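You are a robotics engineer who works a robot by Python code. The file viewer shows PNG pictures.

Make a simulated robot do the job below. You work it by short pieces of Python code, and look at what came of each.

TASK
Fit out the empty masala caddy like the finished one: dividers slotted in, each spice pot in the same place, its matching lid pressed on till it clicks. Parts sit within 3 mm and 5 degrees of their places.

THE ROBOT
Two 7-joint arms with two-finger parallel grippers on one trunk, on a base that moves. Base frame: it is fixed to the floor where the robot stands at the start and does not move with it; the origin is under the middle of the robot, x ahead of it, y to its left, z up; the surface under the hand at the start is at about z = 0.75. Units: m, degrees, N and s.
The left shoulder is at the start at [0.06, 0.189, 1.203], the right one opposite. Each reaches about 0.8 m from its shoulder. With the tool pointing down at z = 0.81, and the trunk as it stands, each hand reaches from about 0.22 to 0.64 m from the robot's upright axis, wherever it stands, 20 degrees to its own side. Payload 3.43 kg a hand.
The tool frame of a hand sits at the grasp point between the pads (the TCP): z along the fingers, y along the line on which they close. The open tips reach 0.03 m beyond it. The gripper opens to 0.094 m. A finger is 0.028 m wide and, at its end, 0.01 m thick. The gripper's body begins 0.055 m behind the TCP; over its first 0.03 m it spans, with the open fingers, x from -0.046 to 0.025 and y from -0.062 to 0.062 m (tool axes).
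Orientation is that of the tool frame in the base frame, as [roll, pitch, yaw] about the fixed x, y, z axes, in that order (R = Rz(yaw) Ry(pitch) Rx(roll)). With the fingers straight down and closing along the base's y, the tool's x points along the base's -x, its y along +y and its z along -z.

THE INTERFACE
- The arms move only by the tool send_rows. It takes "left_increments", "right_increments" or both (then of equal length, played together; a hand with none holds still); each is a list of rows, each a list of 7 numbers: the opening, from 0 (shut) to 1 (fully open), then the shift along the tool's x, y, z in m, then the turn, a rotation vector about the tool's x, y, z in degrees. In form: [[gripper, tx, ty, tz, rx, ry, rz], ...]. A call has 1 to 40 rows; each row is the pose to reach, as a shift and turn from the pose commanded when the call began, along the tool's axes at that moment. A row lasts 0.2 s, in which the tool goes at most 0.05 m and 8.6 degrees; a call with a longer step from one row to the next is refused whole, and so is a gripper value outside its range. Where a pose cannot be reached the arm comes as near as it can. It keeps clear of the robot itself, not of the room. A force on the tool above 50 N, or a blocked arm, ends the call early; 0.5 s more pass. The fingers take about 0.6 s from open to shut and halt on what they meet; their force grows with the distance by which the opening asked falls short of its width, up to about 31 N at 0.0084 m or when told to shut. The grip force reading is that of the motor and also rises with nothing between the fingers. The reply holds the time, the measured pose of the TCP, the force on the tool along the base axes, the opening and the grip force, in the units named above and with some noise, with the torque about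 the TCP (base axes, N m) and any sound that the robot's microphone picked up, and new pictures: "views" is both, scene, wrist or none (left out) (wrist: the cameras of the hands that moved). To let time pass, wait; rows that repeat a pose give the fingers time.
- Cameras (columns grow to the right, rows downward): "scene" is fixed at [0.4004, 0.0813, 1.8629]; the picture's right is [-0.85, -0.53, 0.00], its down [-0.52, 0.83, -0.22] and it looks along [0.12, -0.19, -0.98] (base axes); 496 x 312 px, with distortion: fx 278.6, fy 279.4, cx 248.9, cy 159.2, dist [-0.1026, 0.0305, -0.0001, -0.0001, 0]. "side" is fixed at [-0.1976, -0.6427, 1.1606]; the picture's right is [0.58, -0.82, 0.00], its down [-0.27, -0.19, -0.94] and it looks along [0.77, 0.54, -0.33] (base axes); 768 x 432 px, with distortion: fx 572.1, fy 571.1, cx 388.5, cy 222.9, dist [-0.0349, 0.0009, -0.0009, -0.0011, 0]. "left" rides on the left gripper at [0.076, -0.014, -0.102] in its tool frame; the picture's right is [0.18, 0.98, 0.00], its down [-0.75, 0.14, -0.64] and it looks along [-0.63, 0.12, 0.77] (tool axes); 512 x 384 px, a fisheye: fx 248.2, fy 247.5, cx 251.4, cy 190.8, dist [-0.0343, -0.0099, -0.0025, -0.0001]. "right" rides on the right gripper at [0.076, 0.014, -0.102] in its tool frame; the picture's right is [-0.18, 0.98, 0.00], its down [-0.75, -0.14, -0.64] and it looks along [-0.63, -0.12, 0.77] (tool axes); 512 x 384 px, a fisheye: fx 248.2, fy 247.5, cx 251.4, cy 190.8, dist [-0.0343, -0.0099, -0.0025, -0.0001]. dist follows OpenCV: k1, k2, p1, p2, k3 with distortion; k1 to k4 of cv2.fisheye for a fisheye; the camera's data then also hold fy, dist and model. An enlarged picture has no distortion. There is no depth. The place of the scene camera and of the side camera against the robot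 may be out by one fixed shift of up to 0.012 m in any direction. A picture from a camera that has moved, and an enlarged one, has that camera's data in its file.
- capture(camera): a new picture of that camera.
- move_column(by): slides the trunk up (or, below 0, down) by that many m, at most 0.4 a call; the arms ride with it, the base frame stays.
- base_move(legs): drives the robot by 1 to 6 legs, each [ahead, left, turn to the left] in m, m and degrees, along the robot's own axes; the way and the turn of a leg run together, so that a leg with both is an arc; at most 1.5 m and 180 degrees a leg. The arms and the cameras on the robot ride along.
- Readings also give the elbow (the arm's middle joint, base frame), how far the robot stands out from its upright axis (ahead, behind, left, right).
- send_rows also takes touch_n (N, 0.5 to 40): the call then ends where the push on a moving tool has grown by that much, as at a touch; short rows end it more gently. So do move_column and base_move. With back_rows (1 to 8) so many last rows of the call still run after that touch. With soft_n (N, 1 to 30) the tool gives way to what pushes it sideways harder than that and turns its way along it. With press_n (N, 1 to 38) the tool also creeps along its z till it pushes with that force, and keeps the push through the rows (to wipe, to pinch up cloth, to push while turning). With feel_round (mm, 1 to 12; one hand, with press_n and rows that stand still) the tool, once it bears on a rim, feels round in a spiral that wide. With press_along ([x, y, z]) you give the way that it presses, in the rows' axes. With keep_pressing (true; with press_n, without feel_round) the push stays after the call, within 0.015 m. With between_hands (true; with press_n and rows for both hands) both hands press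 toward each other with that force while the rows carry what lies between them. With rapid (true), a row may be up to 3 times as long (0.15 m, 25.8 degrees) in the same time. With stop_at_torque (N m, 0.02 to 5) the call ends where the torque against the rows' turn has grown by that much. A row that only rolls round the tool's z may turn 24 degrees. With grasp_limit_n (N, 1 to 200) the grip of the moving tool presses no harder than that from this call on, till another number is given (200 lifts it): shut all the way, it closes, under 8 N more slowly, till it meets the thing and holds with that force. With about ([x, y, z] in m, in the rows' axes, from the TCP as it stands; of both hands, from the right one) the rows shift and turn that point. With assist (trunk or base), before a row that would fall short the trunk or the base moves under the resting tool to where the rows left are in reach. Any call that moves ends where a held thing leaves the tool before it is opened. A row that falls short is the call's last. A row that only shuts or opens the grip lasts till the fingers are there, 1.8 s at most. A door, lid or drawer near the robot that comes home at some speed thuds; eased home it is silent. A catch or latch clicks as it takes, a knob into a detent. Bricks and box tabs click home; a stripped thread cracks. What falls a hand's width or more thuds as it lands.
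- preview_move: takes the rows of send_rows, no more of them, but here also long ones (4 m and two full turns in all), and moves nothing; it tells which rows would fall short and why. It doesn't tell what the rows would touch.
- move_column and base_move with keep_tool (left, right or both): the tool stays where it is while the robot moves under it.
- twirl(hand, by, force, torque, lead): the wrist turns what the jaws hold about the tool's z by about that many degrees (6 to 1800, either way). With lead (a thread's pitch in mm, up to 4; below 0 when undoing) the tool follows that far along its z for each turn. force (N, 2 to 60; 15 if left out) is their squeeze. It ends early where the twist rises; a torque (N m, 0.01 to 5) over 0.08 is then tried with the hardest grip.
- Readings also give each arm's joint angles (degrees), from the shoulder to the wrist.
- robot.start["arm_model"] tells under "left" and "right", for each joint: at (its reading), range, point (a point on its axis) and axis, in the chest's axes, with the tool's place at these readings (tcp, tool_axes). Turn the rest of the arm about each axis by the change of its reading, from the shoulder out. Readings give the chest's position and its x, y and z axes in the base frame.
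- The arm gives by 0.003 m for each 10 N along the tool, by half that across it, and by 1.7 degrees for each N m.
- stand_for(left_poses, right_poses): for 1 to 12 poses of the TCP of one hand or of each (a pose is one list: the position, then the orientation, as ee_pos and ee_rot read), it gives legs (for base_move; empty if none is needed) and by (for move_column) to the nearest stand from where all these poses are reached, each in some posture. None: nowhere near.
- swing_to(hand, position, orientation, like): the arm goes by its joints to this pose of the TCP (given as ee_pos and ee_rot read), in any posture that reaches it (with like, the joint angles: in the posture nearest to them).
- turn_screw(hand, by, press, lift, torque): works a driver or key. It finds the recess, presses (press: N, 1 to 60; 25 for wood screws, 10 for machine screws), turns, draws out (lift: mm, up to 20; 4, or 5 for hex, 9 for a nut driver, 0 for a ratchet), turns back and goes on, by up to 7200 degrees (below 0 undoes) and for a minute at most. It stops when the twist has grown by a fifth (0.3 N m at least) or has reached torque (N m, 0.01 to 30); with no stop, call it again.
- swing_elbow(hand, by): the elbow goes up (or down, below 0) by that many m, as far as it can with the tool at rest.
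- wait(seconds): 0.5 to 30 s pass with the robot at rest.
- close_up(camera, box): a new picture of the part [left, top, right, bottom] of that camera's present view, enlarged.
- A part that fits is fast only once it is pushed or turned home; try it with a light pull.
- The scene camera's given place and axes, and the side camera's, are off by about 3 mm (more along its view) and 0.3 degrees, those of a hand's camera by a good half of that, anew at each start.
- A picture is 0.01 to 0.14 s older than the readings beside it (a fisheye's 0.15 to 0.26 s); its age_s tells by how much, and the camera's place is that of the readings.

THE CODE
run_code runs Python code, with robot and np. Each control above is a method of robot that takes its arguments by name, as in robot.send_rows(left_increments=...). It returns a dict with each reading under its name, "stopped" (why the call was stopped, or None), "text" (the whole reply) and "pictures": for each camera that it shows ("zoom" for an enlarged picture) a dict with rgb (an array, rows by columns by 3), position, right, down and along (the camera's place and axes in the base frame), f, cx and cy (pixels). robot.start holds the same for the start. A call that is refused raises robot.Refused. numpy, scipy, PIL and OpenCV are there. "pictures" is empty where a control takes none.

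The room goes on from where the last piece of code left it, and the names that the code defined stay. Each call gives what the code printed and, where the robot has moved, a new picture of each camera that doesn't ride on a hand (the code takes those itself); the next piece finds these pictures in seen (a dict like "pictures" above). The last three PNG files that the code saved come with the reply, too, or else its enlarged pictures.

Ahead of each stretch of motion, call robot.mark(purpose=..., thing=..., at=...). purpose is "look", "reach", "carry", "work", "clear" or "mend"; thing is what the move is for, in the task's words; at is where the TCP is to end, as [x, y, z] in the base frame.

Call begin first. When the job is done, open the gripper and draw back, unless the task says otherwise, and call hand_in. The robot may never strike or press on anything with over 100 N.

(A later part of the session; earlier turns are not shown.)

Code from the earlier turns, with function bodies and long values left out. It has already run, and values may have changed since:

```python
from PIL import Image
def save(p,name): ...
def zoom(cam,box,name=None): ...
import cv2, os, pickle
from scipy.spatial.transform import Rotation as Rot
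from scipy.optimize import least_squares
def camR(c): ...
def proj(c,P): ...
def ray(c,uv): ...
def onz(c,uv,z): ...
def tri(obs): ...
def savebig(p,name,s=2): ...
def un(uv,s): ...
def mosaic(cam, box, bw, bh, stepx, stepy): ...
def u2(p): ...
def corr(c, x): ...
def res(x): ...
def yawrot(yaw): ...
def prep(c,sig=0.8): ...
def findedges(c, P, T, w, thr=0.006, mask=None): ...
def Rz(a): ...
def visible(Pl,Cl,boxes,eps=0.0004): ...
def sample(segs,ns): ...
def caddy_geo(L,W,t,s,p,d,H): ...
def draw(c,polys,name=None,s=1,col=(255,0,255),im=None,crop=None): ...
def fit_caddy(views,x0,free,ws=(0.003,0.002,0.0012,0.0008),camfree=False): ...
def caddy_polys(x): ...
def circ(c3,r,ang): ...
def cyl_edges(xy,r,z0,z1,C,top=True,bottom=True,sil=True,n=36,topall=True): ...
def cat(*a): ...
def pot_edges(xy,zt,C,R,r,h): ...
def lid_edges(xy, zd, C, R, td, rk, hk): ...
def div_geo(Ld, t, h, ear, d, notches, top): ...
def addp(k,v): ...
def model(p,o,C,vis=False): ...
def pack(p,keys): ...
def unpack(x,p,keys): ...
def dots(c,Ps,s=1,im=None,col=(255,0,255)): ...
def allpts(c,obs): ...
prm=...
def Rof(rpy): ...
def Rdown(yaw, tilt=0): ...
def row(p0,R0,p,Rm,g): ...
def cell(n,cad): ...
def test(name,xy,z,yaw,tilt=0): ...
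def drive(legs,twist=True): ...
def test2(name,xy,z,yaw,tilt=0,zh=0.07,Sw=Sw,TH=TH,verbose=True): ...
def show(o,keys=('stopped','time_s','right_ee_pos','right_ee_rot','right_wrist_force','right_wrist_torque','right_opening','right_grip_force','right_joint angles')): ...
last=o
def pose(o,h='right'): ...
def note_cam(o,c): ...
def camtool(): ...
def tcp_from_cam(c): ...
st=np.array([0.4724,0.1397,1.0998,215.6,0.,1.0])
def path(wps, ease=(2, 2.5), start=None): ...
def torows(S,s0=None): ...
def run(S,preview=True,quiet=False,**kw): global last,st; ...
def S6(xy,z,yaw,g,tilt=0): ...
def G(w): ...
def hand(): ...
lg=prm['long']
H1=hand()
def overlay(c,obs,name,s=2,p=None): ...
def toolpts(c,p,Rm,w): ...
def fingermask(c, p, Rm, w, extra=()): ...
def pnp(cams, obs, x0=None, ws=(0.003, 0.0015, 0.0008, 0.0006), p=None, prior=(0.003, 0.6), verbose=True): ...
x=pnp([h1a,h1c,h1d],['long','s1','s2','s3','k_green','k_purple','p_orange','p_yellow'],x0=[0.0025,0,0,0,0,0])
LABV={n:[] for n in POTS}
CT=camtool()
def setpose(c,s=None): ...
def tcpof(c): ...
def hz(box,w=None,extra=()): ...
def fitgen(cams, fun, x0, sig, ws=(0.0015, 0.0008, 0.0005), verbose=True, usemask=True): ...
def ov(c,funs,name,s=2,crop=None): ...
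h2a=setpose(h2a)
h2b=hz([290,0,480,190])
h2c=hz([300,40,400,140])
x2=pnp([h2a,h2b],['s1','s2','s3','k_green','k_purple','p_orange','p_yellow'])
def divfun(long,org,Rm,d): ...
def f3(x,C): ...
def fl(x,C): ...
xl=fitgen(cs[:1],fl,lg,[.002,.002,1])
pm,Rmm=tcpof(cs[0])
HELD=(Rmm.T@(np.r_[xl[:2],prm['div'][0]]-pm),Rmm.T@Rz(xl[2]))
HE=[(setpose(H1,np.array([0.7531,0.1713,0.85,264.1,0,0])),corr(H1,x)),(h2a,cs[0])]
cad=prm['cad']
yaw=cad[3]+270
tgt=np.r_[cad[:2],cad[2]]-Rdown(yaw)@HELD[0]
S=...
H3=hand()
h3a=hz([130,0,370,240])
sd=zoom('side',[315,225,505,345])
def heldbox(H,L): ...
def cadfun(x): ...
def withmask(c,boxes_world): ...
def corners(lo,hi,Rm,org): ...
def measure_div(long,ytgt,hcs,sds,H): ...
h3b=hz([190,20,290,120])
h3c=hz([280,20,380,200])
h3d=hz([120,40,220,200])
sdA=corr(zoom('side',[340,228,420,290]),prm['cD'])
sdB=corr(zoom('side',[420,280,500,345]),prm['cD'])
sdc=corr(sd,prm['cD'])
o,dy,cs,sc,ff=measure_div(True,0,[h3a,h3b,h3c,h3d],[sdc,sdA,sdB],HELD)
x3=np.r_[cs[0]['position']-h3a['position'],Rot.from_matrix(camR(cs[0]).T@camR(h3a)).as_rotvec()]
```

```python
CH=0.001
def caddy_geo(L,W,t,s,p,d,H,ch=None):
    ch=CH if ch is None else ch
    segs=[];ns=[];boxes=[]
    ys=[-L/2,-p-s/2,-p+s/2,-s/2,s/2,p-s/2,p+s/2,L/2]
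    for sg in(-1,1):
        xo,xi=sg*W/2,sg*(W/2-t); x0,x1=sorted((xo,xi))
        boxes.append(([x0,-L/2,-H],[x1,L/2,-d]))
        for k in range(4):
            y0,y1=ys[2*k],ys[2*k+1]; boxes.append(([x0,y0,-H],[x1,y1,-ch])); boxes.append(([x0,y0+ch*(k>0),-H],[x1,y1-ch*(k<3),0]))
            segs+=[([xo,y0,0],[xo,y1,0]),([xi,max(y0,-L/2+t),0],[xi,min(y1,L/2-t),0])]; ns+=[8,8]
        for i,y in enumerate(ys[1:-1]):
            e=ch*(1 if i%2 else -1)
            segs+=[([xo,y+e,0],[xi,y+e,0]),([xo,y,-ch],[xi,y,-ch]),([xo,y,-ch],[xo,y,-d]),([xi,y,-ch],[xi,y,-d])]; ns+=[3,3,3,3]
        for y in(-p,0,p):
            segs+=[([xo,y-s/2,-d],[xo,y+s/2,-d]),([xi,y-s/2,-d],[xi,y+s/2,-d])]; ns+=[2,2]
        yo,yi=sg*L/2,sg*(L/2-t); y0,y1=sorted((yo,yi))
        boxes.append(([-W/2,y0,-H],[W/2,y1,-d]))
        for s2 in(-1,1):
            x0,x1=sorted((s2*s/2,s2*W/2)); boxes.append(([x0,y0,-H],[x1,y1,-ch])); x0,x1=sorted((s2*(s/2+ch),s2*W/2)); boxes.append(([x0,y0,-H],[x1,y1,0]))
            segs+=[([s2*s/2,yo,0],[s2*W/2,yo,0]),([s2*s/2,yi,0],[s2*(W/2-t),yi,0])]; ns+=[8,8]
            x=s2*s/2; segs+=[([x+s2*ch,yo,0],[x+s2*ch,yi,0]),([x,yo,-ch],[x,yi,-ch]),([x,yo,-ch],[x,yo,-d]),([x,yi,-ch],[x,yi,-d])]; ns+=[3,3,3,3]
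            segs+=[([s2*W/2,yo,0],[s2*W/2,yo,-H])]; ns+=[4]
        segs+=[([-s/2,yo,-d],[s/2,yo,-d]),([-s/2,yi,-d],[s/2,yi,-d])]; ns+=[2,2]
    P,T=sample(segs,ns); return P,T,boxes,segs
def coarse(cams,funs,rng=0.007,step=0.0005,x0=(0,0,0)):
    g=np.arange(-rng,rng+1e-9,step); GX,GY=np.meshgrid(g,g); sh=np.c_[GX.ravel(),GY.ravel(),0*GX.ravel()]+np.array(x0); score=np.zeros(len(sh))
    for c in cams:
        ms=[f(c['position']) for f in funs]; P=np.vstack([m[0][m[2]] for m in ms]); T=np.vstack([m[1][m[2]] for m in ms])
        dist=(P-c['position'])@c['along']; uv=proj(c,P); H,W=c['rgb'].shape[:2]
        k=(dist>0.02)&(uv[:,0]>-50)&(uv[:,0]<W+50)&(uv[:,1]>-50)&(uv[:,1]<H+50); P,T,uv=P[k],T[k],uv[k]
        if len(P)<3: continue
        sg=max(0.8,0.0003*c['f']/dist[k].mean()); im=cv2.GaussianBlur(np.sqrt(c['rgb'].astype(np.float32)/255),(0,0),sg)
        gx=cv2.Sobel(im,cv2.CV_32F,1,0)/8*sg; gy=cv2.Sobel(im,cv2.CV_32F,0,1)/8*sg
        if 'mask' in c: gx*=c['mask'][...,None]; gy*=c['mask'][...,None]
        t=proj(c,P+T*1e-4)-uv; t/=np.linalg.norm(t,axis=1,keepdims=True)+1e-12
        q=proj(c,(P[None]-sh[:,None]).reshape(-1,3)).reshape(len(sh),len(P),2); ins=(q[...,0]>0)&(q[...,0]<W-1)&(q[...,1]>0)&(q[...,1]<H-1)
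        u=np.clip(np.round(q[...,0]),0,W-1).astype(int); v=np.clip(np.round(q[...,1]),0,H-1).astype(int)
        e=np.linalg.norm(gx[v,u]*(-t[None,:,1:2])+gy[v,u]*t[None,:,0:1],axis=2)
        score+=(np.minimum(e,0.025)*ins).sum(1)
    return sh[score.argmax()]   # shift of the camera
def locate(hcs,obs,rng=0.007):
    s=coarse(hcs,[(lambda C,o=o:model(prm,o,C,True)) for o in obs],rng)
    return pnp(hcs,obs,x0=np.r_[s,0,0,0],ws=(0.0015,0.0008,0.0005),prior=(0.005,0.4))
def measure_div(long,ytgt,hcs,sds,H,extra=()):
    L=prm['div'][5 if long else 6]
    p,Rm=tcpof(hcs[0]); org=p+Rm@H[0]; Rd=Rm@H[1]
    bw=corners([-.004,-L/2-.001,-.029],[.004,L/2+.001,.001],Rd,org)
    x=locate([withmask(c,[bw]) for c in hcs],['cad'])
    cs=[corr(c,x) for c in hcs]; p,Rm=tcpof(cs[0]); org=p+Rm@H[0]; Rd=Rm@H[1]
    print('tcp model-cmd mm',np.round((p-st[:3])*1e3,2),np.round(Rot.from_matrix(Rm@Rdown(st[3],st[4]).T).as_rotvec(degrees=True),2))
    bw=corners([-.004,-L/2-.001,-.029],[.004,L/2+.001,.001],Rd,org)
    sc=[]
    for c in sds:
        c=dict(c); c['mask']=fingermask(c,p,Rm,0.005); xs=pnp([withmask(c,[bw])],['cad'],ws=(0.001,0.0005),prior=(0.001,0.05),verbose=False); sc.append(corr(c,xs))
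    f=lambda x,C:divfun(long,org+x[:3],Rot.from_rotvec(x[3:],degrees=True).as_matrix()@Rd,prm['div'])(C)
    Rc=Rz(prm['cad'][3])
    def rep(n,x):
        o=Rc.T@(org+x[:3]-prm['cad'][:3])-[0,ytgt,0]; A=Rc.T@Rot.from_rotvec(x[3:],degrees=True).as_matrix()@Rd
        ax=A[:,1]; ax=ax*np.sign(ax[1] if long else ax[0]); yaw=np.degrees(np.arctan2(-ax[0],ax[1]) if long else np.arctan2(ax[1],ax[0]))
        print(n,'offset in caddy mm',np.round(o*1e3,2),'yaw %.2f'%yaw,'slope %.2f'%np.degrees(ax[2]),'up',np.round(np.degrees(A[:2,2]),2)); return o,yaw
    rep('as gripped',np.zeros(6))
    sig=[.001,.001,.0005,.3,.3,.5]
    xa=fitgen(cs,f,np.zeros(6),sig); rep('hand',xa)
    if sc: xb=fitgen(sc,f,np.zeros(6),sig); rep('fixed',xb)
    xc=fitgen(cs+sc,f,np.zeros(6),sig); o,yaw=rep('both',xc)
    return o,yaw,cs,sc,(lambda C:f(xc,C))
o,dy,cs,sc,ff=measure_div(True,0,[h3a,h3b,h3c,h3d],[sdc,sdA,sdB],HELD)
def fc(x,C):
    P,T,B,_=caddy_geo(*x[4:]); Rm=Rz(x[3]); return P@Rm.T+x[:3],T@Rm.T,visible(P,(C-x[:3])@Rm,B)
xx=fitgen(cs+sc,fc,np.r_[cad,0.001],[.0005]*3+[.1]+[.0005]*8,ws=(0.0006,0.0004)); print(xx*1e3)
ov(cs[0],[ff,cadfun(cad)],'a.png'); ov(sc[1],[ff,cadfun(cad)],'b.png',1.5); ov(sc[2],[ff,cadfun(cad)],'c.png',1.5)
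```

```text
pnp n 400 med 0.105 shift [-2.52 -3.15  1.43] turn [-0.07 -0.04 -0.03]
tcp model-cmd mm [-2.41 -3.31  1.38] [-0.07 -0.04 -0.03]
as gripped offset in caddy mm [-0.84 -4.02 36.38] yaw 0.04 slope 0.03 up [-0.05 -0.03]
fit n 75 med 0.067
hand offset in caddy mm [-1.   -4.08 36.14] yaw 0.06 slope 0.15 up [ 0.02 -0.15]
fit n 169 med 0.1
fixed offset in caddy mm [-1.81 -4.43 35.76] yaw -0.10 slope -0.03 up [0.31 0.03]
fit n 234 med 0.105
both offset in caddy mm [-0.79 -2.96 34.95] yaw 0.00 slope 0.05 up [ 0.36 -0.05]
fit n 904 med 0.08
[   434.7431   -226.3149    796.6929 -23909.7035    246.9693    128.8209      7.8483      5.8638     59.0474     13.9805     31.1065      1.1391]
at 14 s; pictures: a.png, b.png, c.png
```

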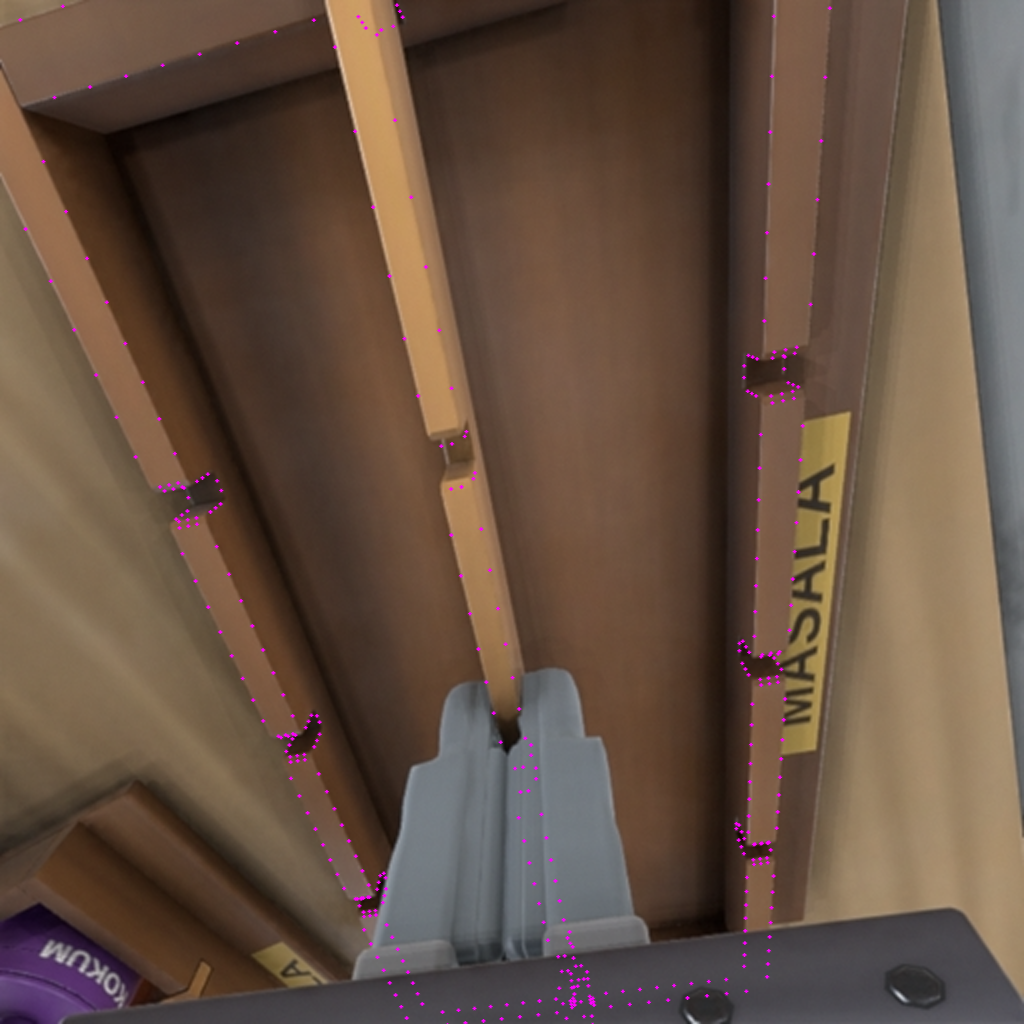

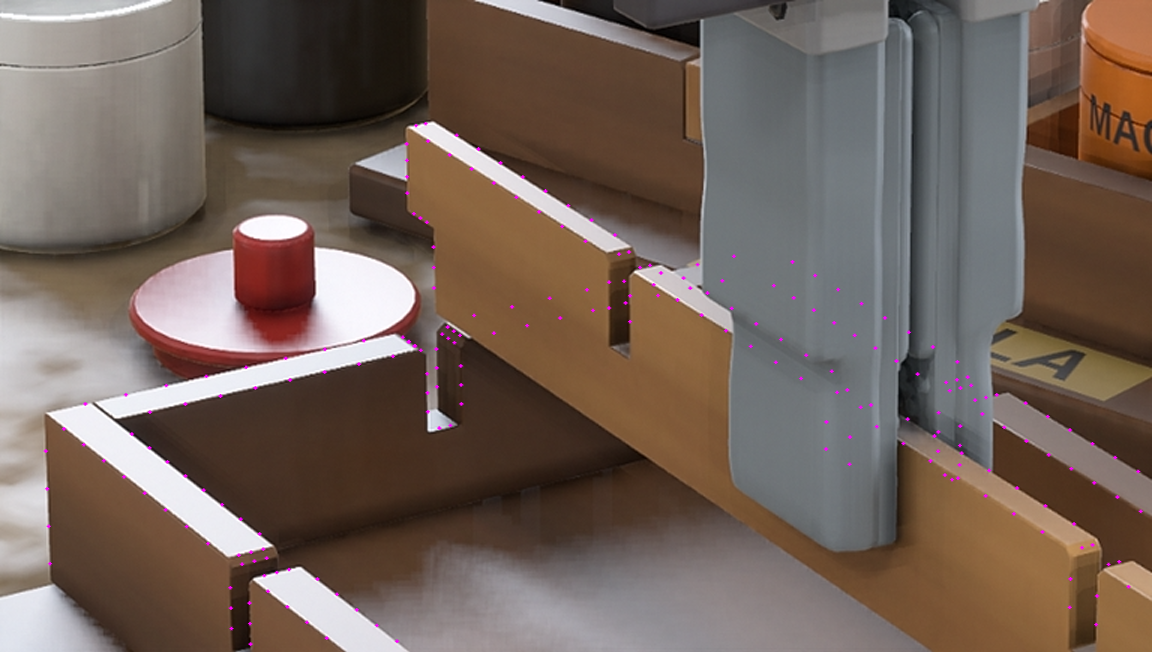

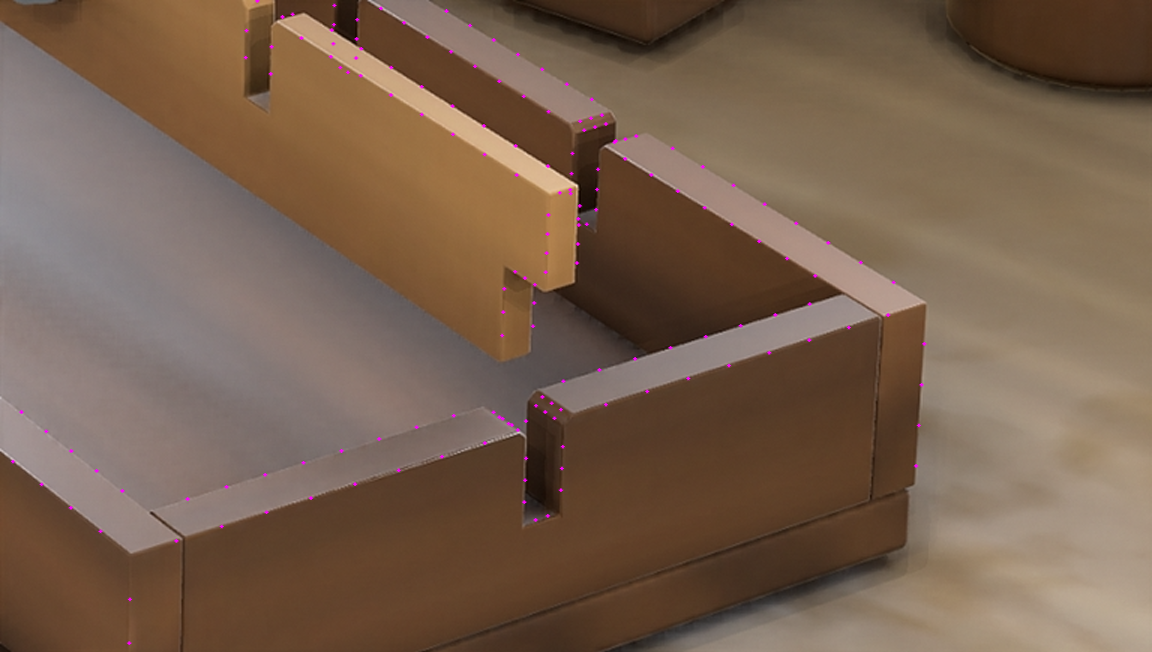

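```python
CH=0.0011; prm['cad'][4:]=[0.247,0.1288,0.00787,0.0059,0.05905,0.0139,0.0311]; cad=prm['cad']; Rc=Rz(cad[3])
HE[-1]=(h3a,cs[0]); x3=np.r_[cs[0]['position']-h3a['position'],Rot.from_matrix(camR(cs[0]).T@camR(h3a)).as_rotvec()]
LABV['brown'][-1]=corr(hz([20,125,110,210]),x3); LABV['green'][-1]=corr(hz([0,30,70,110]),x3)
d=Rc@np.array([0.0012,0.0038,0])
S=path([(S6(st[:2]+d[:2],st[2]-0.005,st[3]-0.04,0),0.006,0.002),(S6(st[:2]+d[:2],st[2]-0.018,st[3]-0.04,0),0.006,0)],ease=(1,1))
run(S,touch_n=4)
hs=[hz([130,0,370,240]),hz([190,20,290,120]),hz([280,20,380,200]),hz([120,40,220,200])]
fx=[corr(zoom('side',b),prm['cD']) for b in([340,235,420,295],[420,280,500,345])]+[corr(zoom('scene',[235,135,317,187]),prm['cS'])]
o,dy,cs,sc,ff=measure_div(True,0,hs,fx,HELD)
ov(sc[2],[ff,cadfun(cad)],'a.png'); ov(sc[0],[ff],'b.png',1.5); ov(sc[1],[ff],'c.png',1.5)
```

```text
rows 5 t 15.4 cmd [  0.4364  -0.2259   0.8289 246.0537   0.       0.    ] err mm [-3.  -2.8  1.9] deg [ 0.09 -0.04  0.15] F [0.5, 0.5, 0.1] open 0.0044 gf 31.1 j [90.6, 27.6, 64.8, 87.6, -21.2, 0.0, -100.0] chest z 1.2045
  >> ["right joints allow a turn about the tool's z of: [360.0, -210.0]"]
pnp n 364 med 0.086 shift [-1.16 -1.67  1.28] turn [-0.02  0.01  0.07]
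tcp model-cmd mm [-1.25 -1.65  1.25] [-0.02  0.01  0.07]
as gripped offset in caddy mm [ 0.72  1.77 18.25] yaw 0.11 slope 0.06 up [ 0.02 -0.06]
fit n 74 med 0.075
hand offset in caddy mm [ 0.55  1.69 18.02] yaw 0.19 slope 0.15 up [ 0.05 -0.15]
fit n 139 med 0.106
fixed offset in caddy mm [ 0.57  1.4  17.44] yaw 0.15 slope 0.10 up [ 0.38 -0.1 ]
fit n 210 med 0.09
both offset in caddy mm [ 0.63  1.63 17.38] yaw 0.19 slope 0.13 up [ 0.37 -0.12]
at 15 s; pictures: scene, side, a.png, b.png, c.png
```

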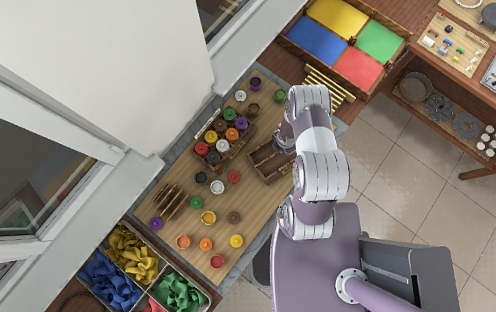

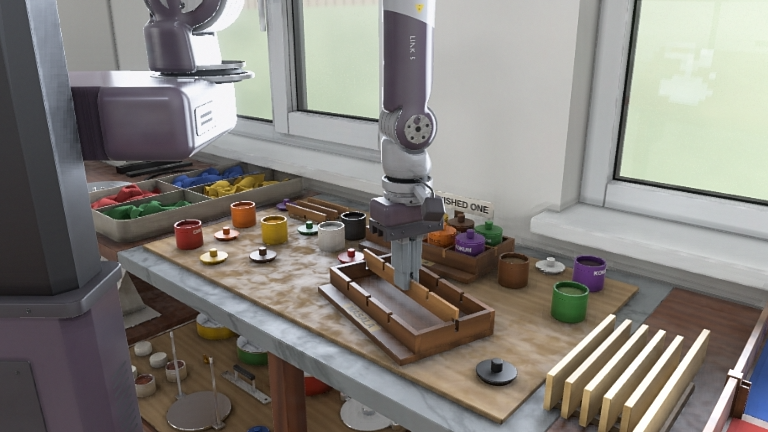

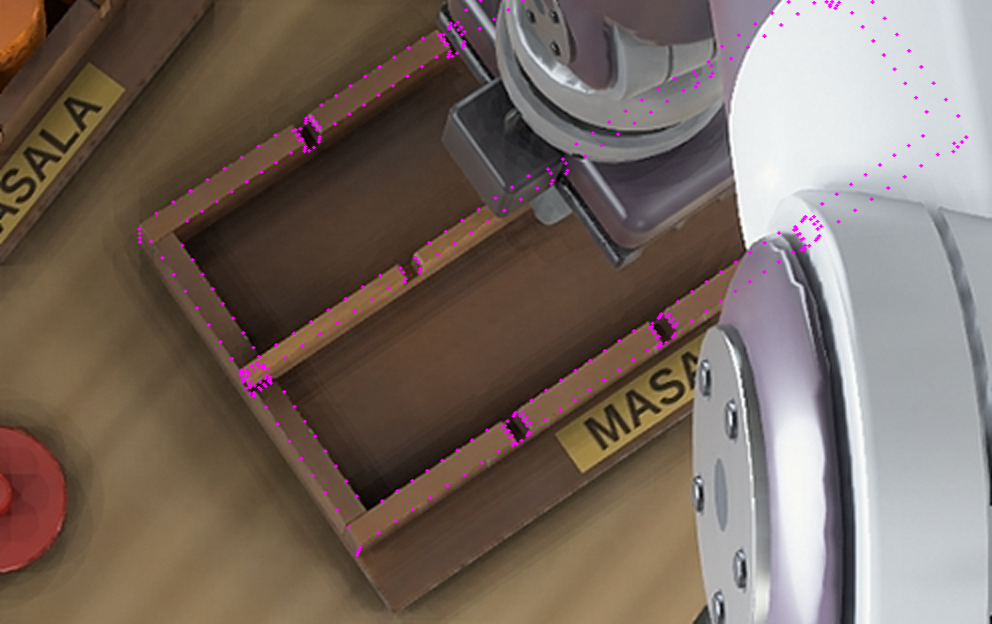

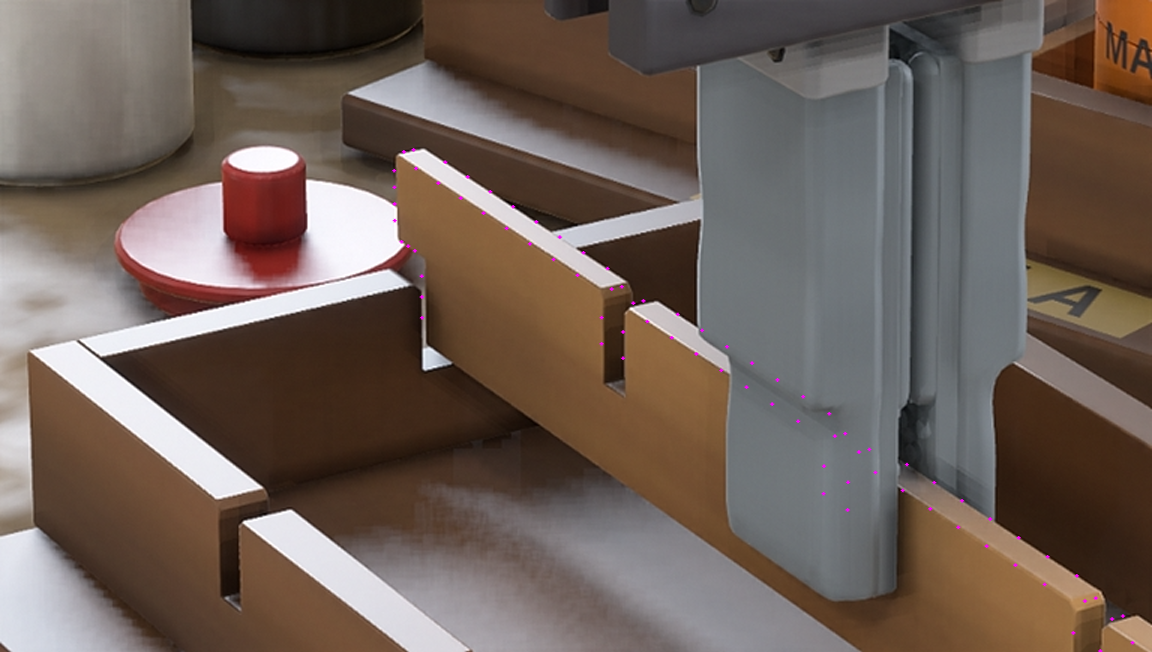

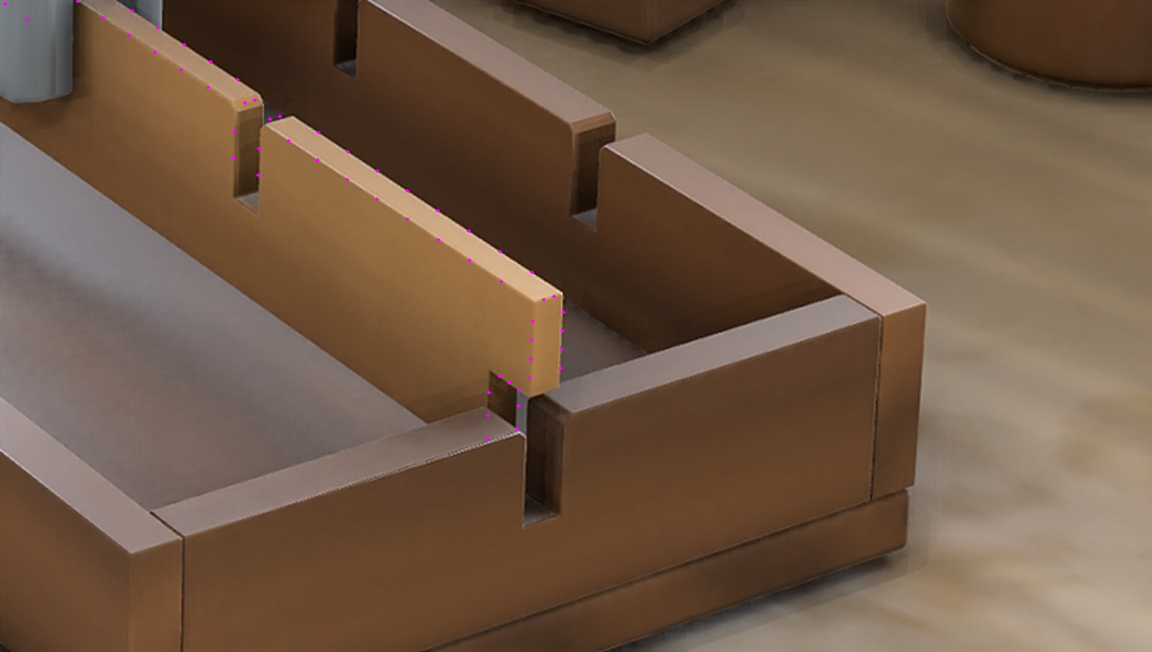

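```python
H4=hand(); print('age',H3['age_s'],H4['age_s'],[c['age_s'] for c in hs],[c['age_s'] for c in fx],sdA['age_s'])
print('reported cams',tcp_from_cam(H3)[0]-h3a['st'][:3],tcp_from_cam(H4)[0]-st[:3])
hs=[hz([130,0,370,240]),hz([190,20,290,120]),hz([280,20,380,200]),hz([120,40,220,200])]
fx=[corr(zoom('side',b),prm['cD']) for b in([340,235,420,295],[420,280,500,345])]+[corr(zoom('scene',[235,135,317,187]),prm['cS'])]
o,dy,cs,sc,ff=measure_div(True,0,hs,fx,HELD)
ov(cs[0],[ff,cadfun(cad)],'a.png'); ov(sc[1],[ff,cadfun(cad)],'b.png',1.5)
print(last['text'])
```

```text
age 0.193 0.193 [0.193, 0.193, 0.193, 0.193] [0.038, 0.038, 0.035] 0.038
reported cams [-0.0031 -0.0029  0.0013] [-0.0038 -0.0017  0.0008]
pnp n 360 med 0.085 shift [-1.15 -1.69  1.28] turn [-0.01  0.01  0.07]
tcp model-cmd mm [-1.25 -1.66  1.25] [-0.01  0.01  0.07]
as gripped offset in caddy mm [ 0.73  1.77 18.25] yaw 0.11 slope 0.07 up [ 0.03 -0.07]
fit n 73 med 0.074
hand offset in caddy mm [ 0.57  1.69 18.03] yaw 0.18 slope 0.16 up [ 0.06 -0.16]
fit n 138 med 0.112
fixed offset in caddy mm [ 0.6   1.45 17.41] yaw 0.17 slope 0.11 up [ 0.36 -0.11]
fit n 212 med 0.095
both offset in caddy mm [ 0.64  1.64 17.37] yaw 0.19 slope 0.13 up [ 0.35 -0.13]
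time_s: 15.4
left_ee_pos: [0.1902, 0.6294, 1.0259]
left_ee_rot: [-179.9, -0.1, -144.5]
left_wrist_force: [-0.6, 1.4, 0.3]
left_wrist_torque: [0.01, 0.0, 0.0]
left_opening: 0.0939
left_grip_force: 0.0
left_joint angles: [33.0, 17.1, 29.4, 101.8, 0.0, 31.8, -33.0]
left_elbow: [0.1284, 0.4707, 1.4422]
right_ee_pos: [0.4334, -0.2287, 0.8308]
right_ee_rot: [-180.0, 0.1, -113.8]
right_wrist_force: [0.5, 0.5, 0.1]
right_wrist_torque: [0.0, -0.01, 0.02]
right_opening: 0.0044
right_grip_force: 31.1
right_joint angles: [90.6, 27.6, 64.8, 87.6, -21.2, 0.0, -100.0]
right_elbow: [0.4129, -0.2015, 1.3058]
right joints allow a turn about the tool's z of: [360.0, -210.0]
trunk travel left (down, up): [-0.779, 0.211]
robot x, y, heading: [0.1233, 0.1075, 35.5]
stands out: [0.415, 0.26, 0.445, 0.509]
chest position: [0.1226, 0.1087, 1.2045]
chest axes: [[0.8127, 0.5827, -0.0004], [-0.5827, 0.8127, 0.0004], [0.0005, -0.0001, 1.0]]
at 15 s; pictures: a.png, b.png
```

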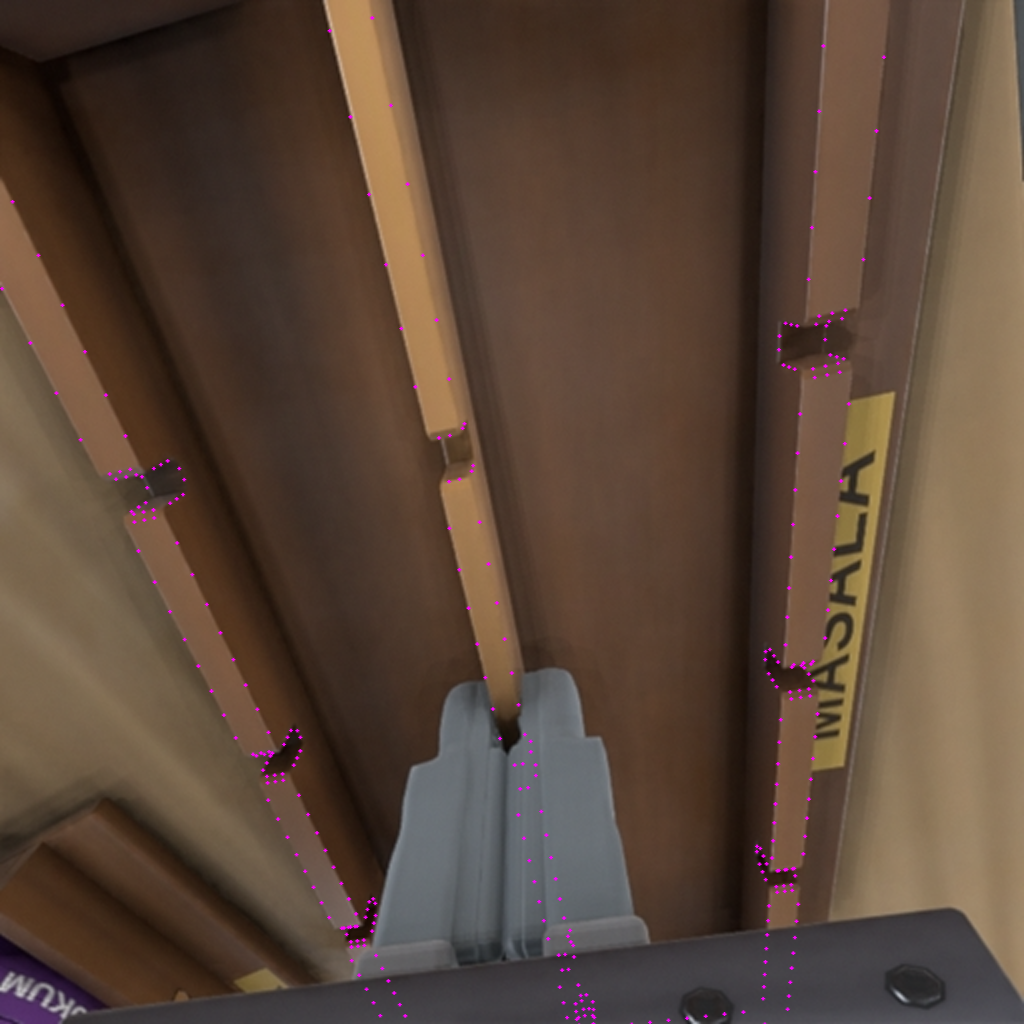

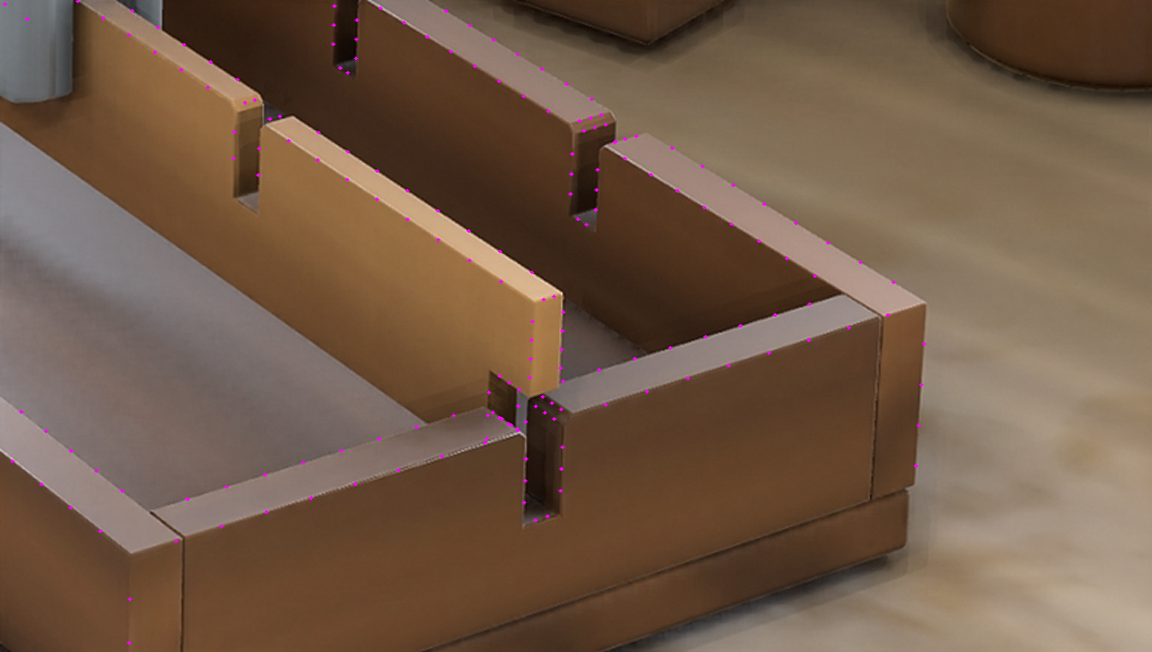

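```python
last=robot.wait(seconds=0.5); print(pose(last)[0]-st[:3],last['right_wrist_force'])
H4=hand(); print(tcp_from_cam(H4)[0]-st[:3])
hs=[hz([130,0,370,240]),hz([190,20,290,120]),hz([280,20,380,200]),hz([120,40,220,200])]
fx=[corr(zoom('side',b),prm['cD']) for b in([340,235,420,295],[420,280,500,345])]+[corr(zoom('scene',[235,135,317,187]),prm['cS'])]
o,dy,cs,sc,ff=measure_div(True,0,hs,fx,HELD)
savebig(sc[1],'a.png',1.5)
```

```text
[-0.003  -0.0029  0.002 ] [-0.4, -0.6, -0.9]
[-0.0036 -0.002   0.0011]
pnp n 351 med 0.084 shift [-1.92 -2.16  0.89] turn [-0.07 -0.1   0.02]
tcp model-cmd mm [-1.77 -2.27  0.88] [-0.07 -0.1   0.02]
as gripped offset in caddy mm [ 0.54  1.   17.88] yaw 0.06 slope 0.06 up [-0.1  -0.06]
fit n 73 med 0.065
hand offset in caddy mm [ 0.38  0.92 17.67] yaw 0.12 slope 0.15 up [-0.07 -0.15]
fit n 135 med 0.118
fixed offset in caddy mm [ 0.58  1.07 17.54] yaw 0.09 slope 0.04 up [ 0.06 -0.04]
fit n 210 med 0.091
both offset in caddy mm [ 0.46  0.85 17.66] yaw 0.04 slope 0.02 up [ 0.16 -0.02]
at 16 s; pictures: scene, side, a.png
```

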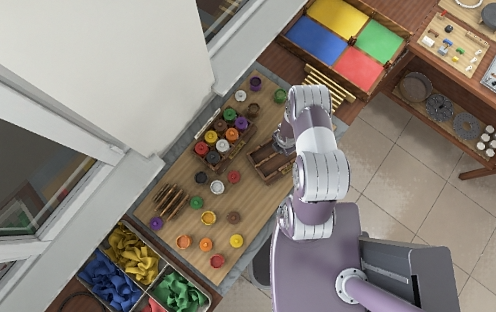

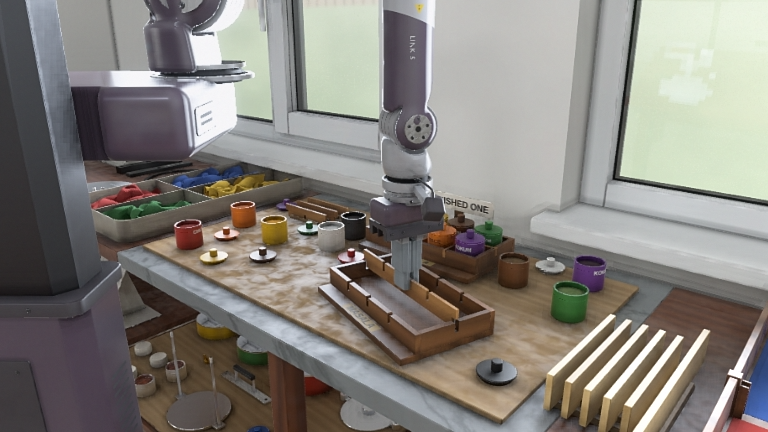

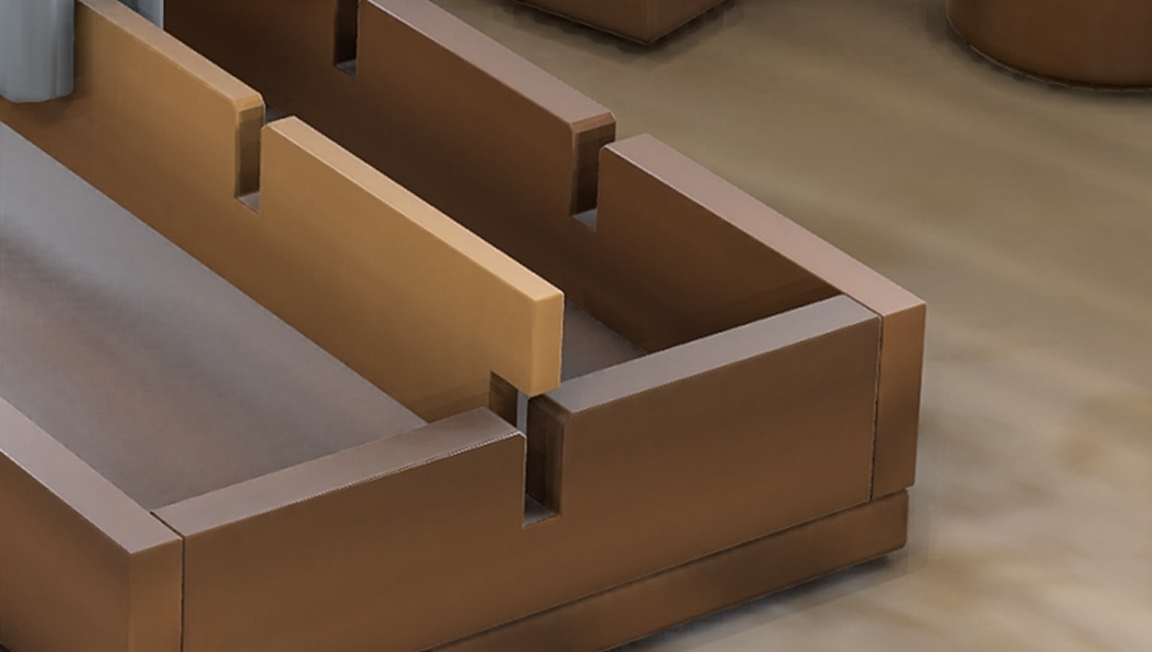

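```python
robot.mark(purpose='work',thing='long divider',at=[float(st[0]),float(st[1]),float(st[2]-0.0177)])
d=Rc@np.array([-0.00045,-0.0009,0]); s0=st.copy()
S=[S6(s0[:2]+d[:2],s0[2]-z,s0[3]-0.05,0) for z in(0.001,0.0025,0.005,0.008,0.011,0.014,0.0165,0.0185,0.020)]
run(S,touch_n=5); print(pose(last)[0]-s0[:3])
fx=[corr(zoom('side',b),prm['cD']) for b in([340,235,420,295],[420,280,500,345])]
savebig(fx[0],'a.png',1.5); savebig(fx[1],'b.png',1.5); savebig(hz([130,0,370,240]),'c.png')
```

```text
STOPPED time_s: 18.3
left_ee_pos: [0.1901, 0.6294, 1.0259]
left_ee_rot: [-179.9, -0.1, -144.5]
left_wrist_force: [-0.5, 1.0, 0.0]
left_wrist_torque: [-0.01, 0.01, -0.01]
left_opening: 0.0939
left_grip_force: 0.0
left_joint angles: [33.0, 17.1, 29.3, 101.8, 0.0, 31.8, -33.0]
left_elbow: [0.1284, 0.4707, 1.4422]
right_ee_pos: [0.4328, -0.2294, 0.8127]
right_ee_rot: [-180.0, 0.1, -113.8]
right_wrist_force: [-0.6, 0.1, -0.3]
right_wrist_torque: [0.0, 0.02, 0.03]
right_opening: 0.0044
right_grip_force: 30.6
right_joint angles: [90.7, 29.6, 68.2, 82.1, -21.4, 0.0, -99.8]
right_elbow: [0.4143, -0.1993, 1.2897]
right joints allow a turn about the tool's z of: [360.0, -210.0]
trunk travel left (down, up): [-0.779, 0.211]
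robot x, y, heading: [0.1233, 0.1075, 35.5]
stands out: [0.415, 0.26, 0.445, 0.509]
chest position: [0.1225, 0.1087, 1.2045]
chest axes: [[0.8127, 0.5827, -0.0003], [-0.5827, 0.8127, 0.0003], [0.0005, -0.0001, 1.0]]
stopped in row 9 (right hand): the force on the tool changed by as much as was asked; the commanded pose now lies on the row's line, as far along as the tool got
[-0.0036 -0.0035 -0.0162]
at 18 s; pictures: scene, side, a.png, b.png, c.png
```

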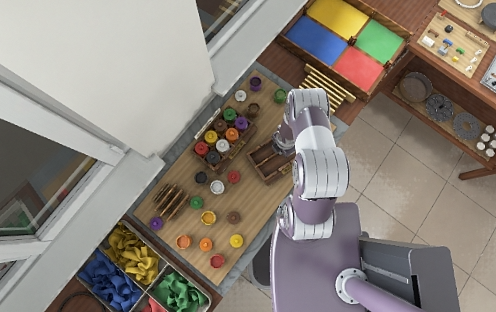

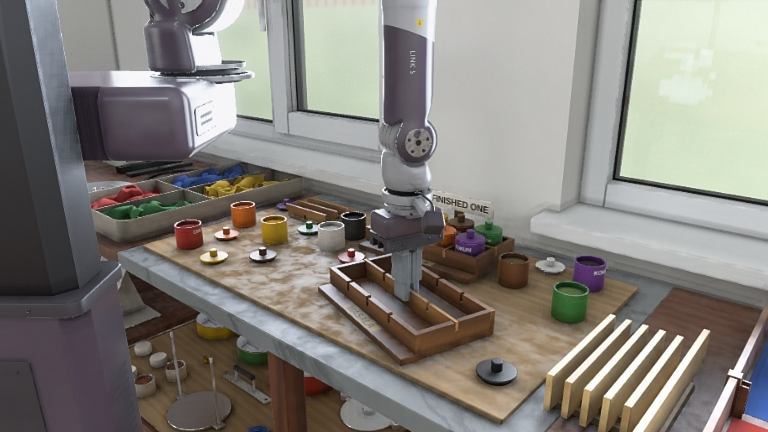

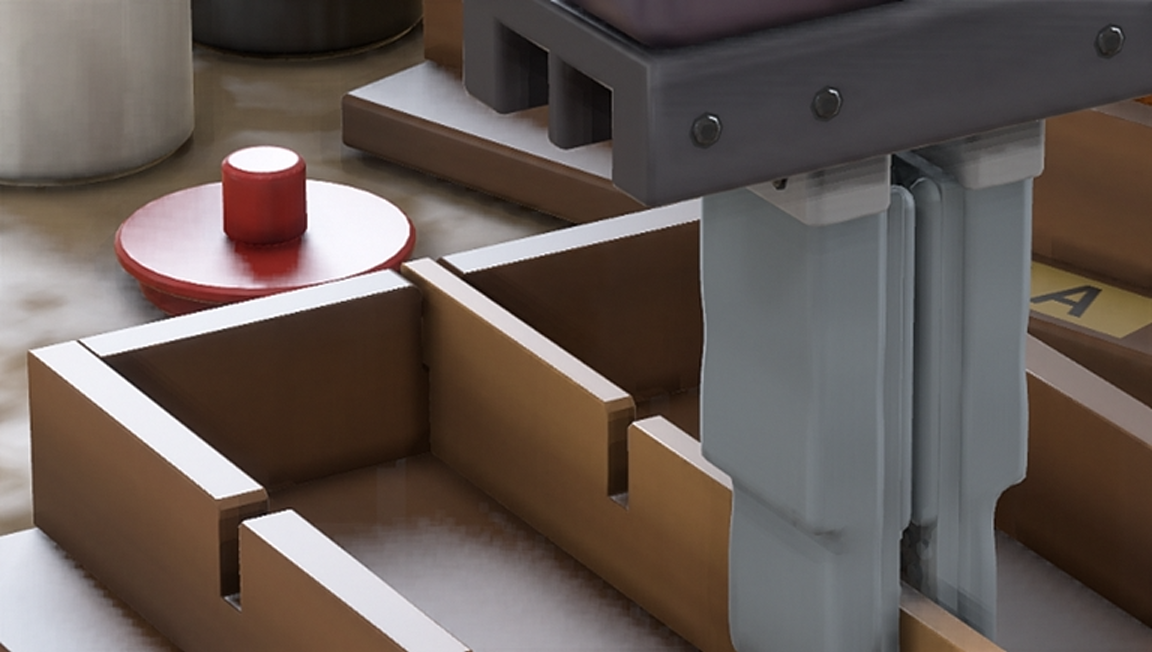

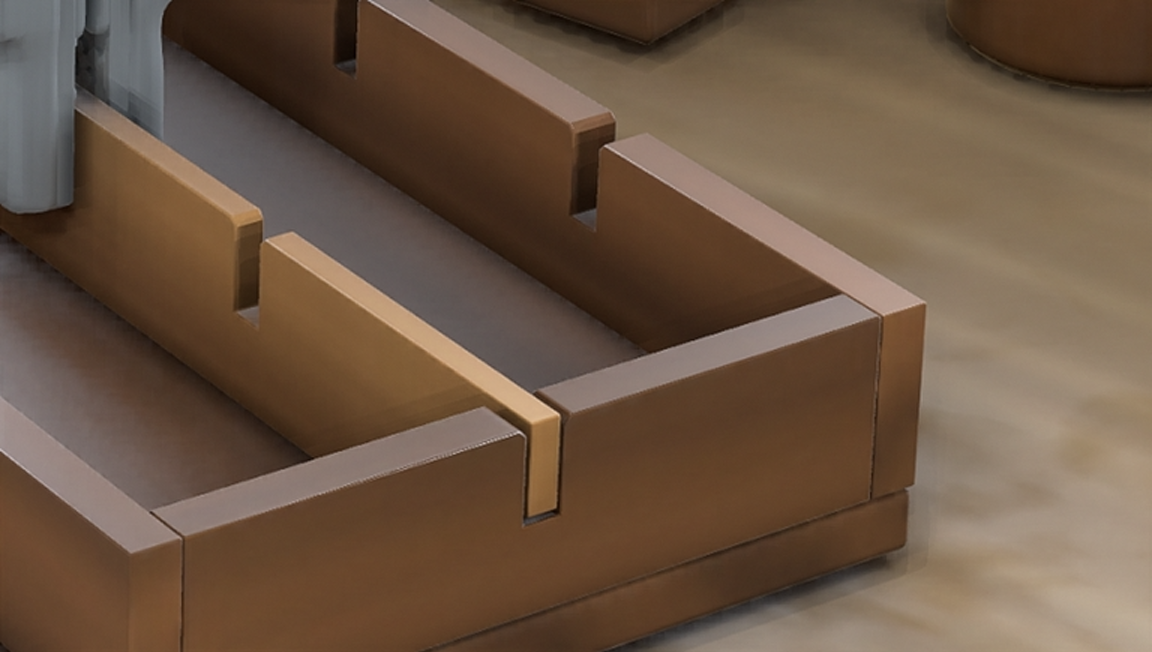

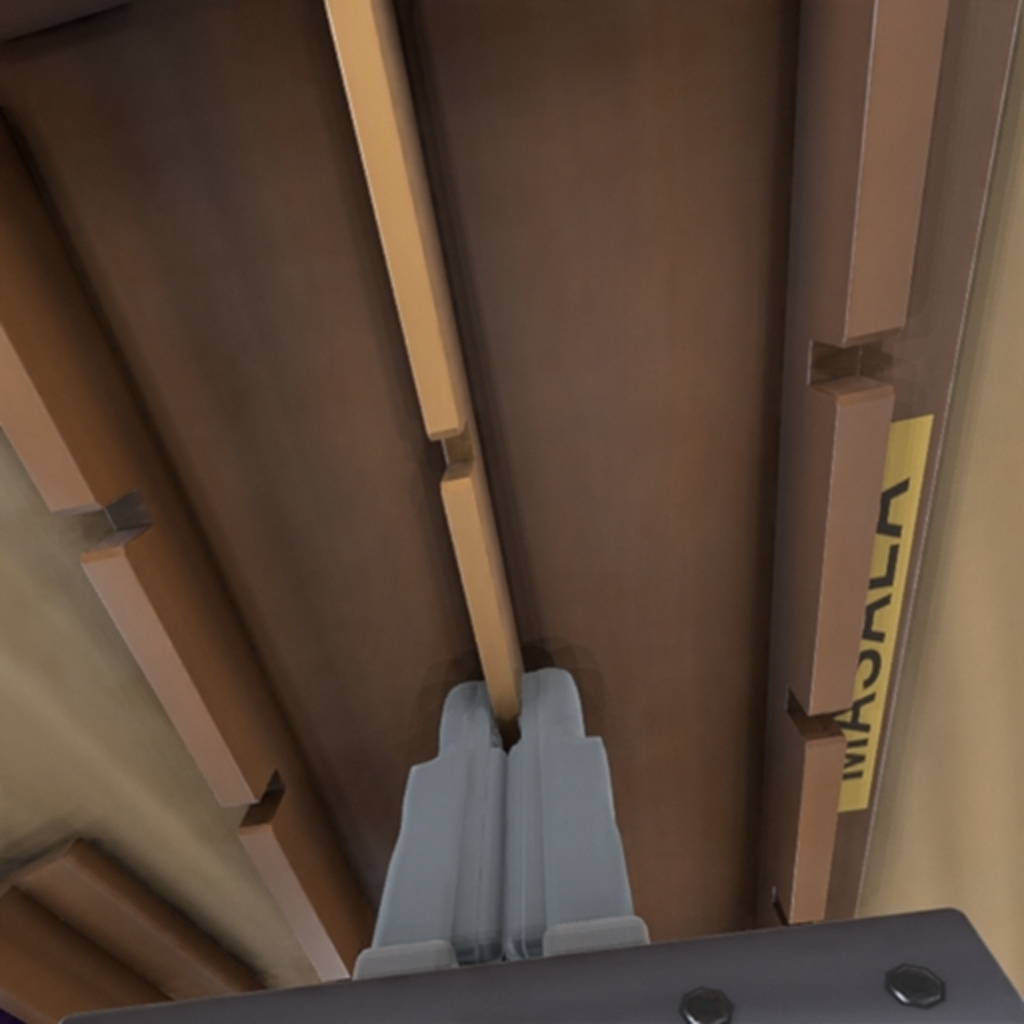

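```python
st=S6(s0[:2]+d[:2],s0[2]-0.0182,s0[3]-0.05,0); bias=pose(last)[0]-st[:3]
def run(S,preview=True,quiet=False,**kw):
    global st,last,bias
    S=np.atleast_2d(S)
    for i in range(0,len(S),40):
        Si=S[i:i+40]; rows=torows(Si)
        if preview:
            t=robot.preview_move(right_increments=rows)['text']
            if not t.startswith('every'): raise RuntimeError(t)
        last=robot.send_rows(right_increments=rows,**kw); p,Rm=pose(last)
        if last['stopped']:
            A=np.vstack([st,Si]); D=np.array([[np.interp(f,np.arange(len(A)),A[:,k]) for k in range(6)] for f in np.arange(0,len(A)-1+1e-9,0.02)])
            st=D[np.linalg.norm(D[:,:3]-(p-bias),axis=1).argmin()].copy(); break
        st=Si[-1].copy()
        if np.linalg.norm(last['right_wrist_force'])<2.5 and not kw.get('press_n'): bias=0.5*bias+0.5*(p-st[:3])
    if not quiet:
        print('rows',len(S),'t',last['time_s'],'cmd',st,'err mm',np.round((p-st[:3])*1e3,1),'deg',np.round(Rot.from_matrix(Rm@Rdown(st[3],st[4]).T).as_rotvec(degrees=True),2),'F',last['right_wrist_force'],'open',last['right_opening'],'gf',last['right_grip_force'],'j',last['right_joint angles'],'chest z',last['chest position'][2])
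    known=('time_s','left_','right_','trunk','robot x','stands','chest','right joints allow')
    ex=[l for l in last['text'].split('\n') if not l.startswith(known)]
    if ex: print('  >>',ex)
    return last
def hold(S,n=2): return np.vstack([S]+[S[-1:]]*n)
def regrip(g): s=st.copy(); s[5]=g; return run([s],preview=False)
OFFD=np.array([0.0003,-0.0019,-0.0005]); OFFC=np.array([-0.0018,-0.0023,0.0009])
def pick_short(n,yaw):
    q=prm[n]; tx=Rdown(yaw)[:,0]; T=np.r_[q[:2],prm['div'][0]+0.015]-0.0295*tx-OFFD
    robot.mark(purpose='clear',thing='divider in the caddy',at=[float(st[0]),float(st[1]),float(st[2]+0.04)])
    regrip(G(0.018)); g=G(0.018)
    robot.mark(purpose='reach',thing='short divider',at=[float(v) for v in T])
    S=path([(S6(st[:2],0.845,st[3],g),0.025,0.01),(S6(st[:2]+(T[:2]-st[:2])*0.06,0.88,st[3]+(yaw-st[3])*0.03,g),0.04,0.03),(S6(T[:2]-(T[:2]-st[:2])*0.03,0.875,yaw,g),0.045,0.025),(S6(T[:2],0.84,yaw,g),0.025,0.008),(S6(T[:2],T[2],yaw,g),0.014,0)])
    run(S); regrip(0)
pick_short('s1',prm['s1'][2]+270)
hs=[hz([170,0,370,200]),hz([290,0,480,190]),hz([30,0,220,190])]
savebig(hs[0],'a.png'); sd=corr(zoom('side',[270,180,370,236]),prm['cD']); savebig(sd,'b.png',1.5)
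```

```text
rows 1 t 19.0 cmd [  0.4356  -0.2265   0.8107 246.0037   0.       0.1915] err mm [-3.2 -2.6  2.7] deg [ 0.09 -0.04  0.2 ] F [0.9, 0.0, 0.7] open 0.0185 gf 0.0 j [90.9, 29.8, 68.2, 82.0, -21.5, 0.1, -99.9] chest z 1.2045
rows 19 t 23.7 cmd [  0.6606   0.2126   0.8    264.1342   0.       0.1915] err mm [-1.7 -2.3  0.6] deg [-0.2   0.02  0.27] F [-0.8, 0.0, 0.1] open 0.0185 gf 0.1 j [5.4, 58.0, 39.7, 56.8, -0.4, 25.5, -53.7] chest z 1.2055
rows 1 t 24.3 cmd [  0.6606   0.2126   0.8    264.1342   0.       0.    ] err mm [-2.  -2.1  0.8] deg [-0.2   0.02  0.27] F [0.8, -0.2, -0.2] open 0.0039 gf 31.0 j [5.3, 57.9, 39.7, 56.8, -0.5, 25.5, -53.6] chest z 1.2055
at 24 s; pictures: scene, side, a.png, b.png
```

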